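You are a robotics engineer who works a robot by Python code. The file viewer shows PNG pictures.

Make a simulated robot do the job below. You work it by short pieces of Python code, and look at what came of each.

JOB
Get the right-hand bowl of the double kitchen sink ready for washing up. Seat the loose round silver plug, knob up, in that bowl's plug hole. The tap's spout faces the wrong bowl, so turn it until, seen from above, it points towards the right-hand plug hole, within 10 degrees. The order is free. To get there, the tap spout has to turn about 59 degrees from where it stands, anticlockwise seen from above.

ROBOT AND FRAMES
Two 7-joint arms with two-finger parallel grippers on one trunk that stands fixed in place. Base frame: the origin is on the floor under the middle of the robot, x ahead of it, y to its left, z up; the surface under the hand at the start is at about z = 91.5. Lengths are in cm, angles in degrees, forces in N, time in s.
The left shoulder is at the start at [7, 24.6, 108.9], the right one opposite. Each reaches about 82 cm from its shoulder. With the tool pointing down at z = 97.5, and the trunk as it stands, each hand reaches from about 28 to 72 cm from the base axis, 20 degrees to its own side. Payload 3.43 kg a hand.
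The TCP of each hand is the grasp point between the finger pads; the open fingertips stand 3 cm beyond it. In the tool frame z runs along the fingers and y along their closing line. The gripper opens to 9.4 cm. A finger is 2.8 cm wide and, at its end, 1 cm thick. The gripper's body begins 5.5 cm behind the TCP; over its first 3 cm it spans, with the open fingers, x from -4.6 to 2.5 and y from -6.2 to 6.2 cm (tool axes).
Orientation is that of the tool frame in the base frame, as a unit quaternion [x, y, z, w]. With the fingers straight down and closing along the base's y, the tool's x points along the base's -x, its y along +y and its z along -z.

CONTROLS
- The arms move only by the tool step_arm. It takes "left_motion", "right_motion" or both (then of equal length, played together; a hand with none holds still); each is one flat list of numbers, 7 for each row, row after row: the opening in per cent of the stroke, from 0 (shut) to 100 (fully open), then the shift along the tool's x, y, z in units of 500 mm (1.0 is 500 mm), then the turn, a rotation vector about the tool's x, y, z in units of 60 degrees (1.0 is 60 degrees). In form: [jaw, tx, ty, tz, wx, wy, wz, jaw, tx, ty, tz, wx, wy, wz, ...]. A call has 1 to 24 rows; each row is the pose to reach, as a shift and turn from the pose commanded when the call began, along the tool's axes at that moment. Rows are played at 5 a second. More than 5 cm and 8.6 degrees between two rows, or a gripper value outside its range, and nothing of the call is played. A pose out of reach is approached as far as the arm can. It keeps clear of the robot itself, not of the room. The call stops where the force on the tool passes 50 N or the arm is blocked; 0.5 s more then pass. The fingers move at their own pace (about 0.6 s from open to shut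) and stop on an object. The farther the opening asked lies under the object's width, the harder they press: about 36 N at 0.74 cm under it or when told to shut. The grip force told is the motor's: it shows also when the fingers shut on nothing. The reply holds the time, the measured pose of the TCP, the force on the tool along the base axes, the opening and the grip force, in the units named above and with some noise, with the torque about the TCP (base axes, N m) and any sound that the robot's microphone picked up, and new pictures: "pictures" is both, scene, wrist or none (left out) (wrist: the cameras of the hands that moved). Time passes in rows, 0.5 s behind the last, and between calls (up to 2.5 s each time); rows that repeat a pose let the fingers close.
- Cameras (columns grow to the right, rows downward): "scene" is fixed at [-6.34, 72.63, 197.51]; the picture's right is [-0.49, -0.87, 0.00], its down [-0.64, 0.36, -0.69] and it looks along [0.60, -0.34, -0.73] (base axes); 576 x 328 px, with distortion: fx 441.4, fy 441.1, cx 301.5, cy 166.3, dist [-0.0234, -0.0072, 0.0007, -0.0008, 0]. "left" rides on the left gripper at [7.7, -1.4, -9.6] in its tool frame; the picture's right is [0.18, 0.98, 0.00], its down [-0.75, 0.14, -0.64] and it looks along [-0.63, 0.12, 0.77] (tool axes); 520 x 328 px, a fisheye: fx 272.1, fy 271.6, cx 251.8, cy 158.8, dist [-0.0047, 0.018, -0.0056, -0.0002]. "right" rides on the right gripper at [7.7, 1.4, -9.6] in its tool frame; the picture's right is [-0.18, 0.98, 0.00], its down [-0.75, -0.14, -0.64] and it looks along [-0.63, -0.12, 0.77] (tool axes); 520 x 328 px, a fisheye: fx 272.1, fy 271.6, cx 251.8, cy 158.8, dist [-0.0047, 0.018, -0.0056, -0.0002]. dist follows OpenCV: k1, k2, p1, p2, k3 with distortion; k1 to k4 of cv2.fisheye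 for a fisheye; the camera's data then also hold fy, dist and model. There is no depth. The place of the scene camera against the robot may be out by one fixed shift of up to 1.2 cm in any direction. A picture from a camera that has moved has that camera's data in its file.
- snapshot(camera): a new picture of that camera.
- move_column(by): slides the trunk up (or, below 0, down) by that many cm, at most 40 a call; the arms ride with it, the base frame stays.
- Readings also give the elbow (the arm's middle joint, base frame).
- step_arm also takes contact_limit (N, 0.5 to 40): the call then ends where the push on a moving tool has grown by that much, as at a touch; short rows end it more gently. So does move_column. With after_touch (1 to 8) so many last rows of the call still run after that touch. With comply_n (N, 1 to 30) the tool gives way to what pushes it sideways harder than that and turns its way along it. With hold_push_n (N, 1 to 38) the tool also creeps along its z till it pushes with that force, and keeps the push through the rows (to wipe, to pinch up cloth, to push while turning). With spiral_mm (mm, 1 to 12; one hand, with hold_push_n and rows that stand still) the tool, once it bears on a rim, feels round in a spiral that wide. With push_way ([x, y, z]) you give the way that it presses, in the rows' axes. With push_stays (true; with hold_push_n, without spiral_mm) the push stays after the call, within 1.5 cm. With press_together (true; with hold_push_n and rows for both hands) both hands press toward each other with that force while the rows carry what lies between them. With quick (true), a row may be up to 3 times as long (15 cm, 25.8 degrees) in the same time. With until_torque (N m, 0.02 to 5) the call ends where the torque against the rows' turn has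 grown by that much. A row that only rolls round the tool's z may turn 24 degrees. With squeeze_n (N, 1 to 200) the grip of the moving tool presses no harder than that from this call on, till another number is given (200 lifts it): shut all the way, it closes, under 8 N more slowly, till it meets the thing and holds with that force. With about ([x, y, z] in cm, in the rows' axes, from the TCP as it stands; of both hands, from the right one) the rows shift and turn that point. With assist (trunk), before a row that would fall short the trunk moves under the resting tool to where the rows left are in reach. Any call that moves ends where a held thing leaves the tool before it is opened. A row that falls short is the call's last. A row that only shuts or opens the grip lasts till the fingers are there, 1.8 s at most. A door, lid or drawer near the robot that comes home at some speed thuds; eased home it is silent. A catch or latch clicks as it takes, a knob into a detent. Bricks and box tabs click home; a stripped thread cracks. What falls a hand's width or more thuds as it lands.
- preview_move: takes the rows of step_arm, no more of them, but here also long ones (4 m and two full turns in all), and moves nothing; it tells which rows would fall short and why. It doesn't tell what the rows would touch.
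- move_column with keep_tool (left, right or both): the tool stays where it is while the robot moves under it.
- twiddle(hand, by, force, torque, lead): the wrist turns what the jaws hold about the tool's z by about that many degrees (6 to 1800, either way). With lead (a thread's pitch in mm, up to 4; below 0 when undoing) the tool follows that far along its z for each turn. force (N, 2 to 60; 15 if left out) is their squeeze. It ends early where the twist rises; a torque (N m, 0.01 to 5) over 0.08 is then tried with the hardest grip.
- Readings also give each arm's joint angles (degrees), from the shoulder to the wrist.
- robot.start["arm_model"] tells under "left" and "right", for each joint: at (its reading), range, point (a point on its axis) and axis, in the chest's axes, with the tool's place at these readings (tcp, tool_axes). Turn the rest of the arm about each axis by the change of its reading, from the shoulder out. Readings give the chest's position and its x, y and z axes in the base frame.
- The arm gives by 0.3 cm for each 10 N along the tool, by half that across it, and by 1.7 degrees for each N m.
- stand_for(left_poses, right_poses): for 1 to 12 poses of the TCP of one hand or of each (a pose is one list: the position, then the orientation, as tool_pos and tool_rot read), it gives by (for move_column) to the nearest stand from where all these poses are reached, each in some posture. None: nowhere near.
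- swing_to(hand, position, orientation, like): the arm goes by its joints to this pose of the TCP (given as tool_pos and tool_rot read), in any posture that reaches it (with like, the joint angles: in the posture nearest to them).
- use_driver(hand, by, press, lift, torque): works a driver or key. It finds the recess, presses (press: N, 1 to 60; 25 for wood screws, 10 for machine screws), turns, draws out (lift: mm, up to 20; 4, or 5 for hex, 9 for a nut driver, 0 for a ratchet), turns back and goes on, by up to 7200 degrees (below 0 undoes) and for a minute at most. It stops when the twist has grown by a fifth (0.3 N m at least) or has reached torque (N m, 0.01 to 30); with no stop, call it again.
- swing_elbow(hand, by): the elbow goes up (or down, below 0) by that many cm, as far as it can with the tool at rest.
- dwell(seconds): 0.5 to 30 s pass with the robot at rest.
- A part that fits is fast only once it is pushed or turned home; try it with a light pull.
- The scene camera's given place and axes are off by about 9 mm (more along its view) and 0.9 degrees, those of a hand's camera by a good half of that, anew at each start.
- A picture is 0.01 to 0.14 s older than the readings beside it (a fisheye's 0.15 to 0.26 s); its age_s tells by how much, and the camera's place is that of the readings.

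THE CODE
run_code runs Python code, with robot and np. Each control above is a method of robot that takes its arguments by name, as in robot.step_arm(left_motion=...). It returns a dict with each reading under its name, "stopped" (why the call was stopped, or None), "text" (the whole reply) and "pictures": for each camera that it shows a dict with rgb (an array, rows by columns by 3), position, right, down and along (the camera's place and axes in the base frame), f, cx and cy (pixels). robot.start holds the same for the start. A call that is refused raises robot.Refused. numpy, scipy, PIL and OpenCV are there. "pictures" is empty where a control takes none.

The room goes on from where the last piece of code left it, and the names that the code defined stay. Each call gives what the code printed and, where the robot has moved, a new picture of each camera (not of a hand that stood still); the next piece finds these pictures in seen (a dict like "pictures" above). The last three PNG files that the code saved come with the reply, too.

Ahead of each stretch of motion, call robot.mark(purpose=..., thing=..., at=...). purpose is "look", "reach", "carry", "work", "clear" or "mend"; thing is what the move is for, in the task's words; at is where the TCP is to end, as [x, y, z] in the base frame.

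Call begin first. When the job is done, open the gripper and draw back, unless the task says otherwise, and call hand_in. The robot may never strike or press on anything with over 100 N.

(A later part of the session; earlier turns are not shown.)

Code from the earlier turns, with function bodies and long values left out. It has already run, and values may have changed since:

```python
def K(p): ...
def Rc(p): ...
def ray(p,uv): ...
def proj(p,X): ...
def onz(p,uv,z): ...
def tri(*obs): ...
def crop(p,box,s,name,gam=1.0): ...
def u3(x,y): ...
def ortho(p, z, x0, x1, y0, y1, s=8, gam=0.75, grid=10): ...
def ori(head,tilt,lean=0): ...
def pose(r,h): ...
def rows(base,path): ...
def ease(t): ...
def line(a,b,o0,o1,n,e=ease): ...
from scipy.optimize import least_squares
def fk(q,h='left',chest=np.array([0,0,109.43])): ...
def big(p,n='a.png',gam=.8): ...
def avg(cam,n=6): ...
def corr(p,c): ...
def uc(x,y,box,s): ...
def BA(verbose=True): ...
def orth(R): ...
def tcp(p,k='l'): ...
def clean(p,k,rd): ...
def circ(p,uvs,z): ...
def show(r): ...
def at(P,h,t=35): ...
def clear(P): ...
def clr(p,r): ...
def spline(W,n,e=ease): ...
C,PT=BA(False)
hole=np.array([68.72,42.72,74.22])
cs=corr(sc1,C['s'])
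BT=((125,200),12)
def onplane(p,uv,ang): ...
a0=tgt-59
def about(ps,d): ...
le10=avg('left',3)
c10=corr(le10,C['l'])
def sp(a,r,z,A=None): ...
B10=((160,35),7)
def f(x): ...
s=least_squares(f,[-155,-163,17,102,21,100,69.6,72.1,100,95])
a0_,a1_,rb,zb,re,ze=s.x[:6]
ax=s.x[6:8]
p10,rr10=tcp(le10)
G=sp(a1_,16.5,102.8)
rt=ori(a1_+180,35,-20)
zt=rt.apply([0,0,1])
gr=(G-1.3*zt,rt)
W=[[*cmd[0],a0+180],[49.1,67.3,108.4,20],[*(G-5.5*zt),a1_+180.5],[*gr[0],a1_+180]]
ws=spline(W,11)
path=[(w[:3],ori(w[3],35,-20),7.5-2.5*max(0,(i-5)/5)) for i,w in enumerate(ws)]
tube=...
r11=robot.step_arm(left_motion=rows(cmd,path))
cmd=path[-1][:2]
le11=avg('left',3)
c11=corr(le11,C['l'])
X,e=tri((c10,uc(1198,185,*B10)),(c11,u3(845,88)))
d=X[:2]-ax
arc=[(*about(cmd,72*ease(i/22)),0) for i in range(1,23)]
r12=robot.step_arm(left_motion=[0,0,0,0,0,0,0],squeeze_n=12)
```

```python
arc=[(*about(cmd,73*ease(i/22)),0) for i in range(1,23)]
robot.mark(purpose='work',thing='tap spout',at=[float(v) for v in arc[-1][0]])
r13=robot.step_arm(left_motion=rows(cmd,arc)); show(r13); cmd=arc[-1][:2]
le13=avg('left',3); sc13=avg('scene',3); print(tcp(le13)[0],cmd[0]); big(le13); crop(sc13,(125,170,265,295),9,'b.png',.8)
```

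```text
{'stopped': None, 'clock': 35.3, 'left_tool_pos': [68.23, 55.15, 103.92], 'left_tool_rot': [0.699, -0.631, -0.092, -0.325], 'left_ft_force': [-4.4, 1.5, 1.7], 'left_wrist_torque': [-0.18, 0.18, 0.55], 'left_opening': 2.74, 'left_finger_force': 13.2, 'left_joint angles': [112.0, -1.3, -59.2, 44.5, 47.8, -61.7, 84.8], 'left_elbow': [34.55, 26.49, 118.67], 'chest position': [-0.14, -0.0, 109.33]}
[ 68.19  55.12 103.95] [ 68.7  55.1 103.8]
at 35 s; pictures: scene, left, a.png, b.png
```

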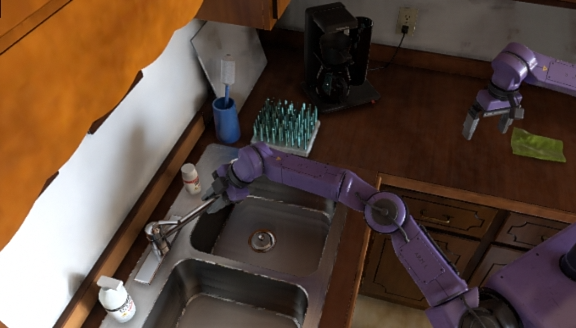

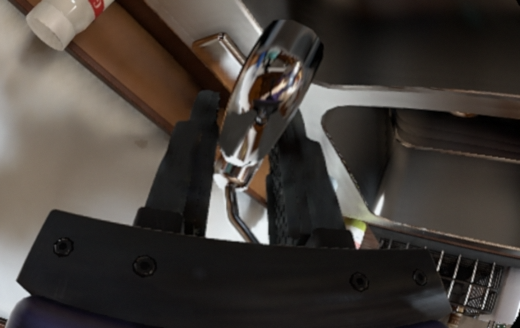

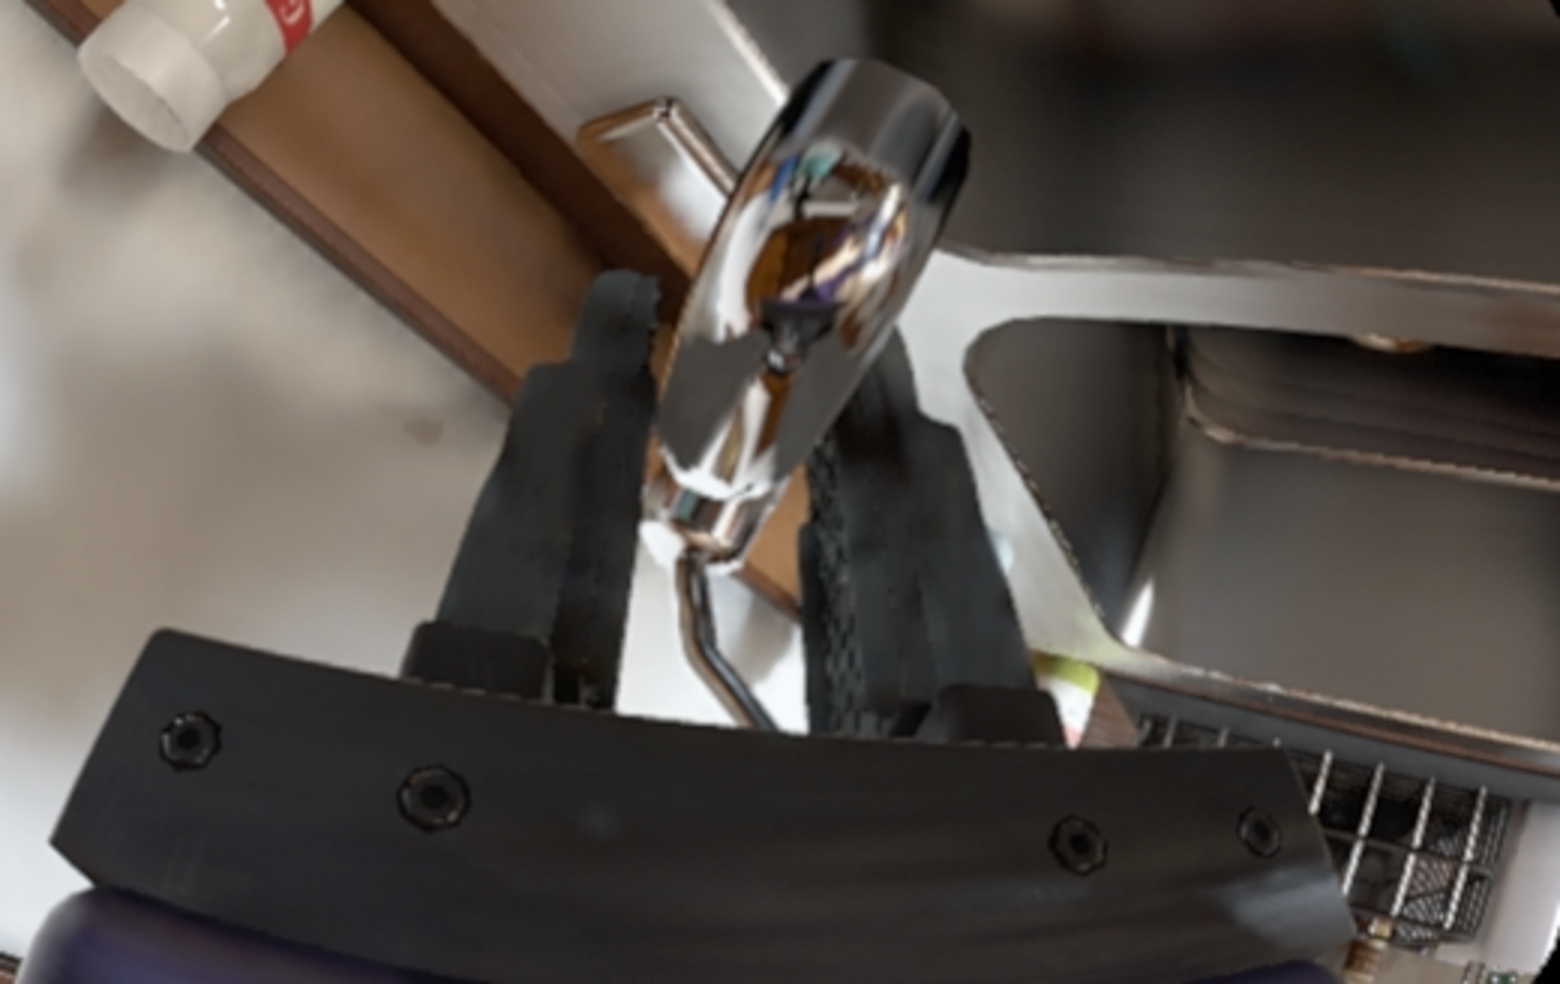

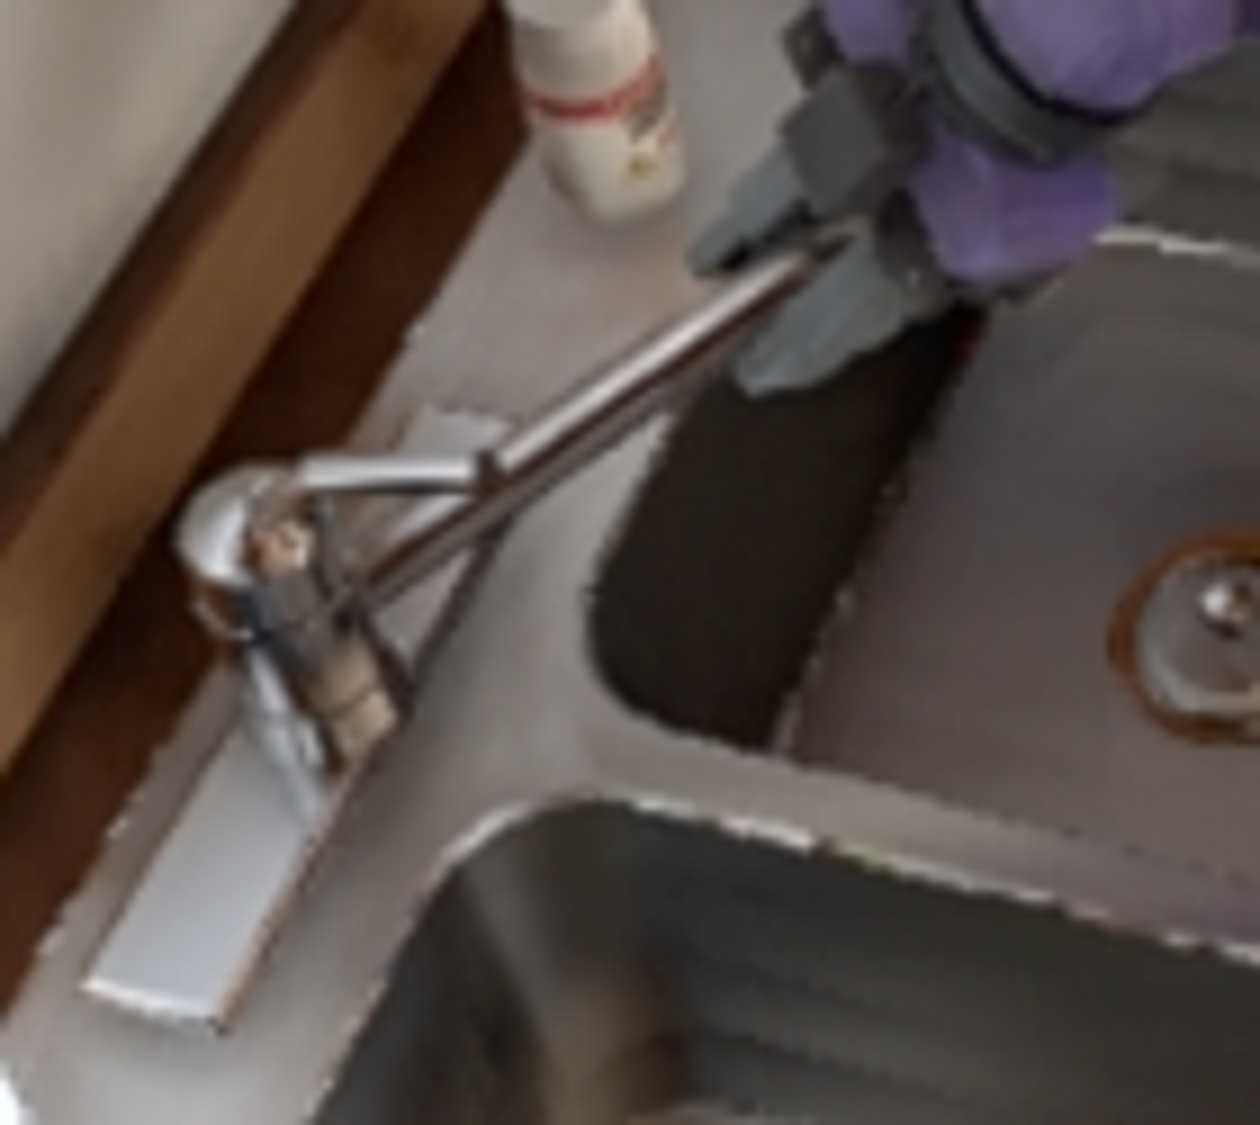

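```python
c13=corr(le13,C['l']); X=onz(c13,u3(885,110),100.76); d=X[:2]-ax; ang=np.degrees(np.arctan2(d[1],d[0])); tg=np.degrees(np.arctan2(*(hole[:2]-ax)[::-1])); print(X,np.linalg.norm(d),ang,tg)
zt=cmd[1].apply([0,0,1]); h=a1_+180+73
W=[[*cmd[0],h,35,-20],[*(cmd[0]-5*zt+[0,0,.8]),h,35,-20],[62.5,48,115,h-12,31,-16],[52,43,119,h-35,22,-8]]
ws=spline(W,14); path=[(w[:3],ori(*w[3:]),min(9.4,7.5+.4*(i+1))) for i,w in enumerate(ws)]
tube=np.array([sp(ang,r,z) for r,z in ((10,100.5),(12,101.3),(14,102.2),(15.5,102.8),(17,103.3),(18.5,103.2),(19.8,102.9),(21,102.1),(21.5,100.7))])
for p,r,o in path:
    T=r.inv().apply(tube-p); dd=np.c_[np.maximum(abs(T[:,0])-1.4,0),np.maximum(abs(abs(T[:,1])-o/2-.6)-.6,0),np.maximum(T[:,2]-3,0)]
    print((np.linalg.norm(dd,axis=1).min()-1.2).round(1),end=' ')
pv=robot.preview_move(left_motion=rows(cmd,path))['text']; print(pv)
if abs(ang-tg)<5 and 'every row' in pv:
    robot.mark(purpose='clear',thing='tap spout',at=[52,43,119])
    r14=robot.step_arm(left_motion=rows(cmd,[(*cmd,7.5)]*4+path)); show(r14); cmd=path[-1][:2]
    le14=avg('left',3); sc14=avg('scene',4); big(le14); big(sc14,'b.png'); crop(sc14,(135,170,290,275),9,'c.png',.8)
```

```text
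[ 68.51  50.98 100.76] 21.370289425855375 -92.52578402773737 -91.41883246244115
2.3 2.5 2.7 3.3 5.0 7.4 9.5 11.7 13.7 15.5 17.2 18.6 19.5 19.9 every row is in reach
{'stopped': None, 'clock': 40.3, 'left_tool_pos': [51.88, 43.11, 119.03], 'left_tool_rot': [-0.455, 0.867, 0.023, 0.204], 'left_ft_force': [-0.6, -0.2, 0.0], 'left_wrist_torque': [0.01, 0.0, -0.01], 'left_opening': 9.13, 'left_finger_force': 0.2, 'left_joint angles': [159.1, -17.0, -43.5, 87.7, 50.4, -76.0, 35.7], 'left_elbow': [19.06, 17.93, 134.73], 'chest position': [0.02, 0.02, 109.24]}
at 40 s; pictures: scene, left, a.png, b.png, c.png
```

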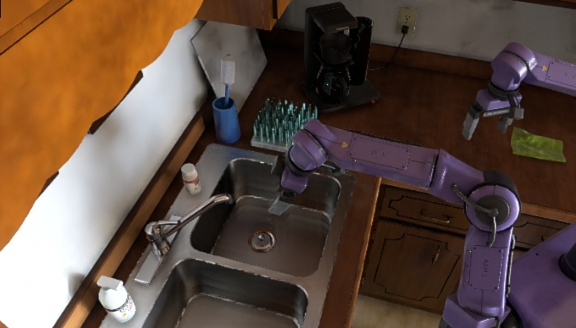

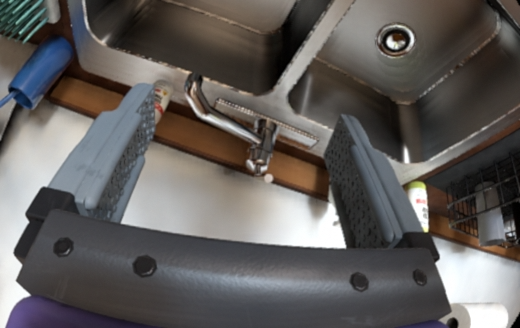

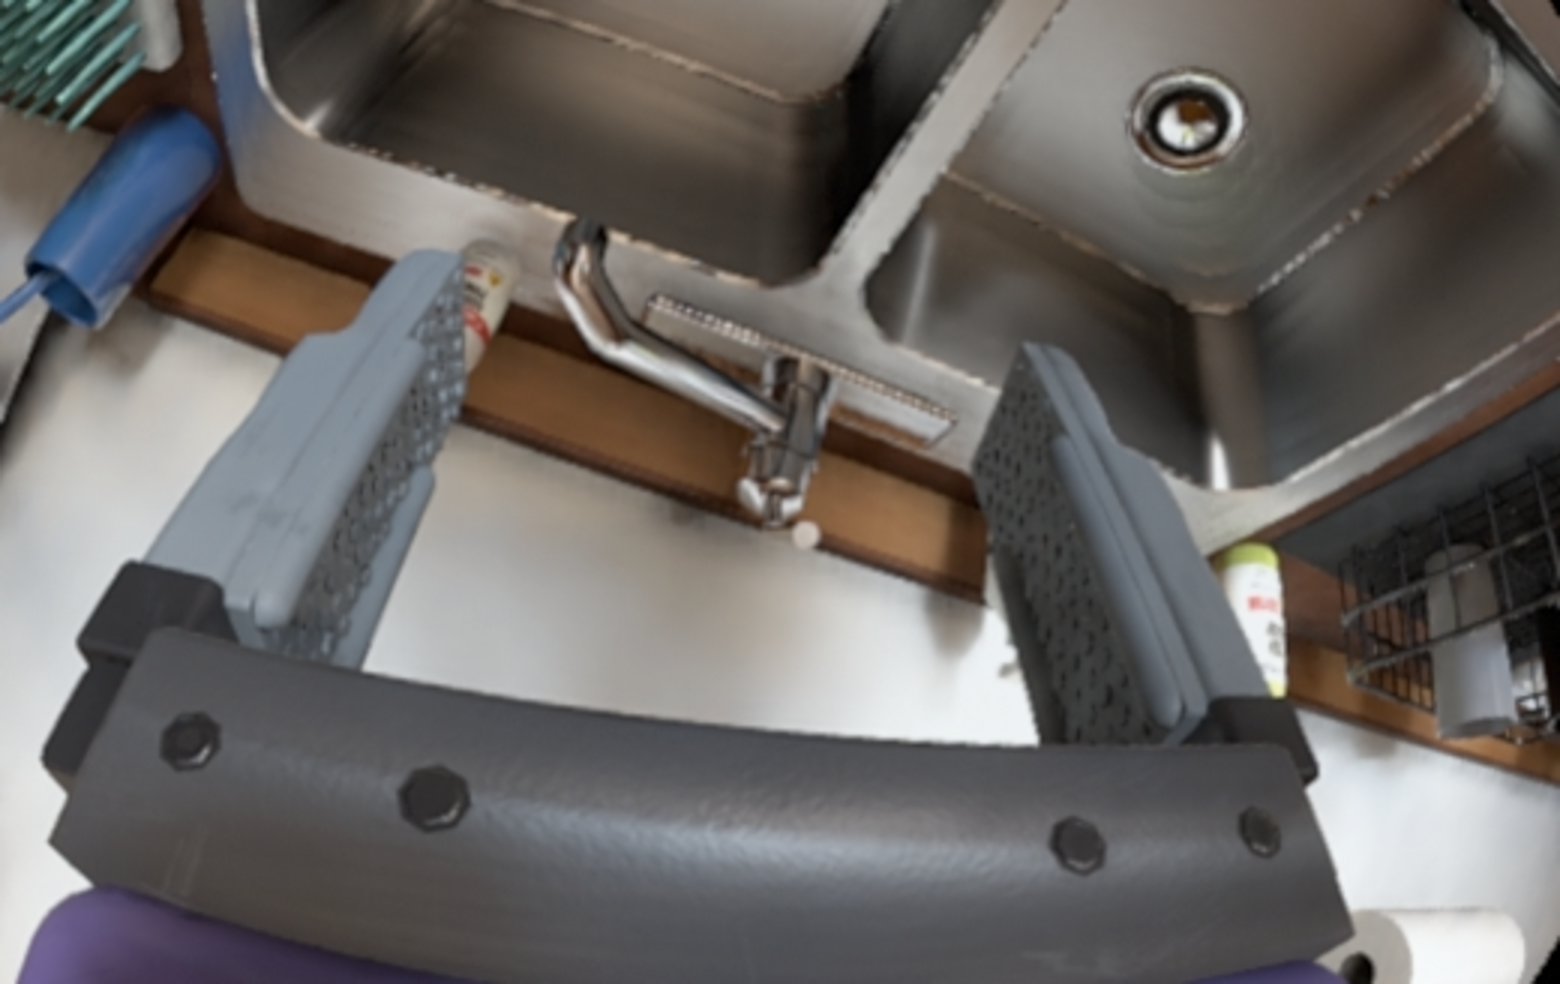

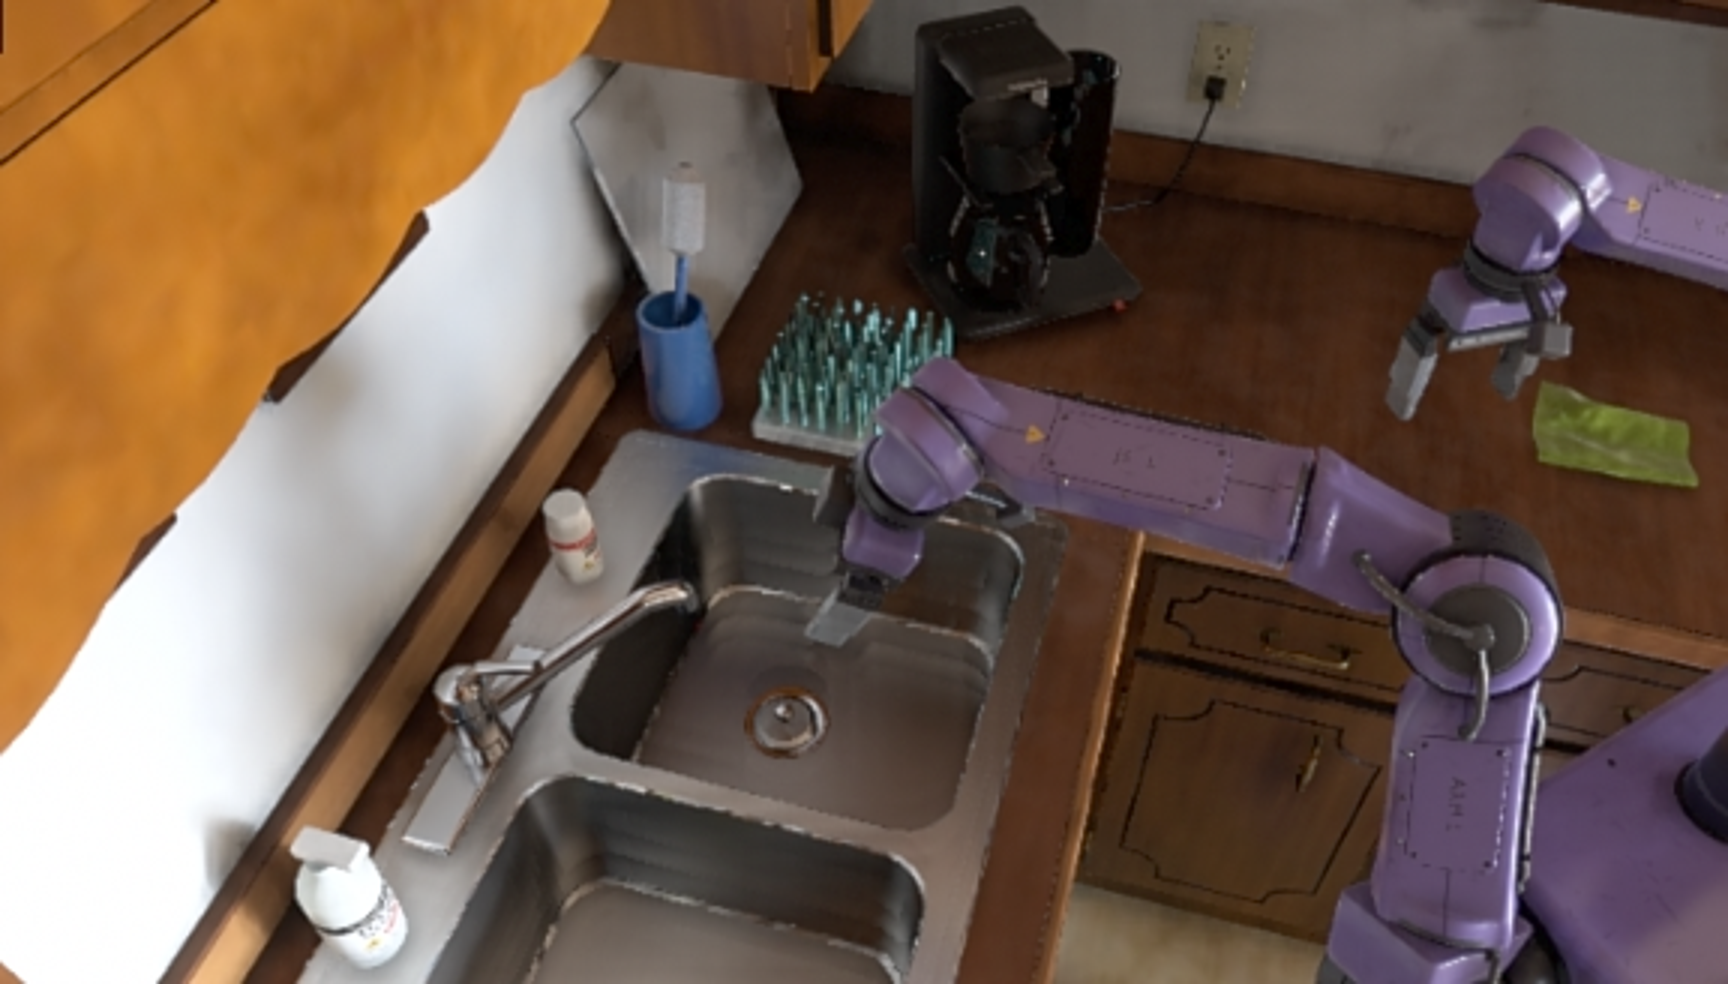

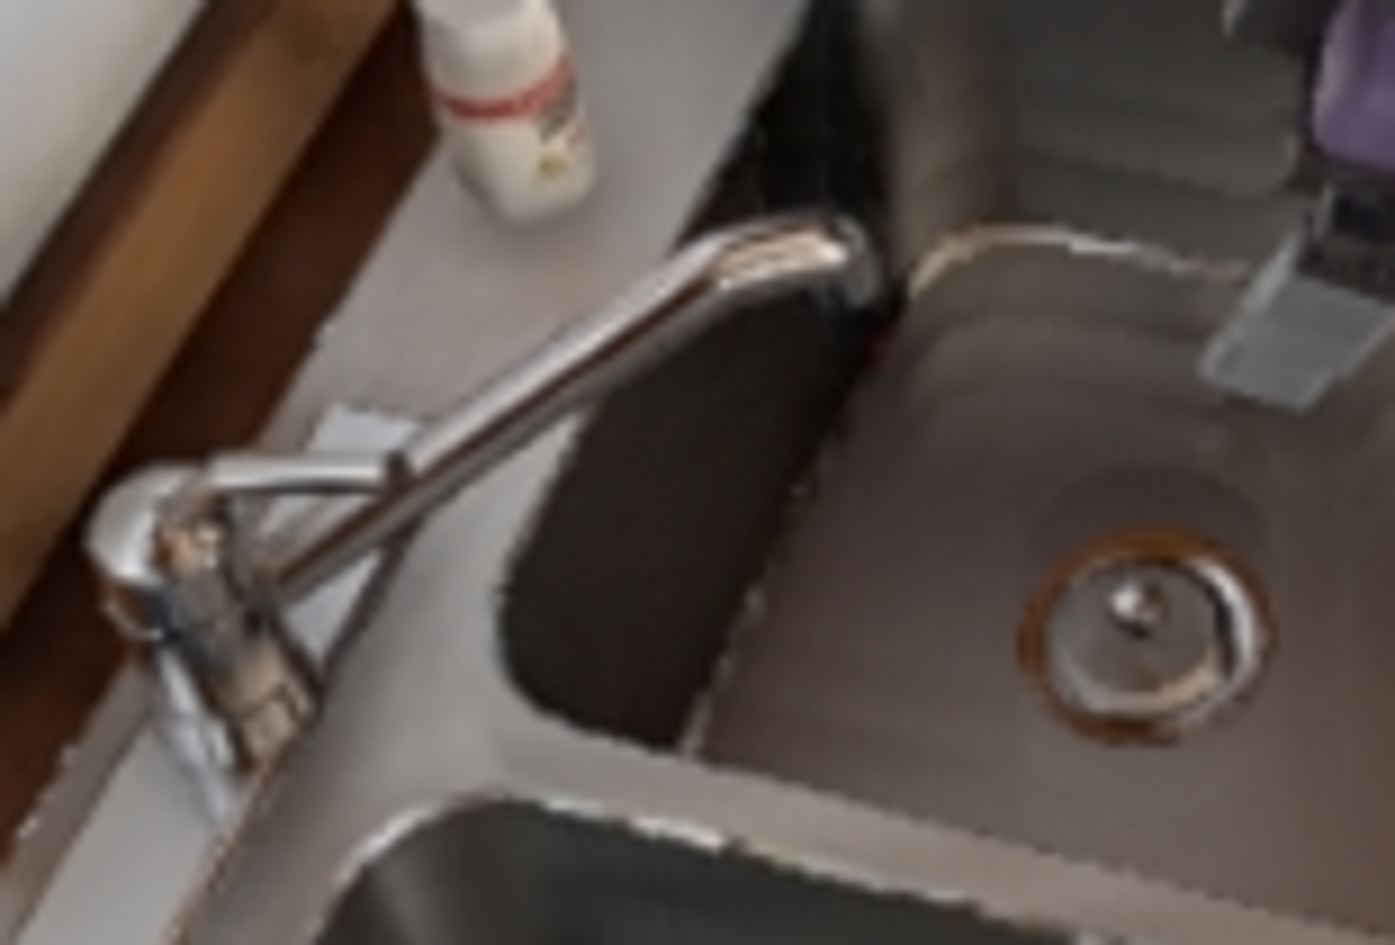

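```python
c14=corr(le14,C['l']); B=((135,170),9)
for n,a,b in (('end',(845,275),(582,243)),('bend',(715,268),(615,340)),('lever',(397,468),(805,535))):
    X,e=tri((cs,uc(*a,*B)),(c14,u3(*b))); d=X[:2]-ax; print(n,X,e,np.linalg.norm(d).round(1),np.degrees(np.arctan2(d[1],d[0])).round(1))
print('aim',tg)
```

```text
end [ 68.71  51.35 100.85] [0.03, 0.03] 21.0 -92.0
bend [ 68.66  55.21 103.41] [0.12, 0.12] 17.1 -92.7
lever [ 63.18  66.12 107.52] [0.1, 0.1] 8.8 -135.3
aim -91.41883246244115
at 40 s; pictures: none, as the robot has not moved
```

Request:
hand_in()

```text
Handed in.
```

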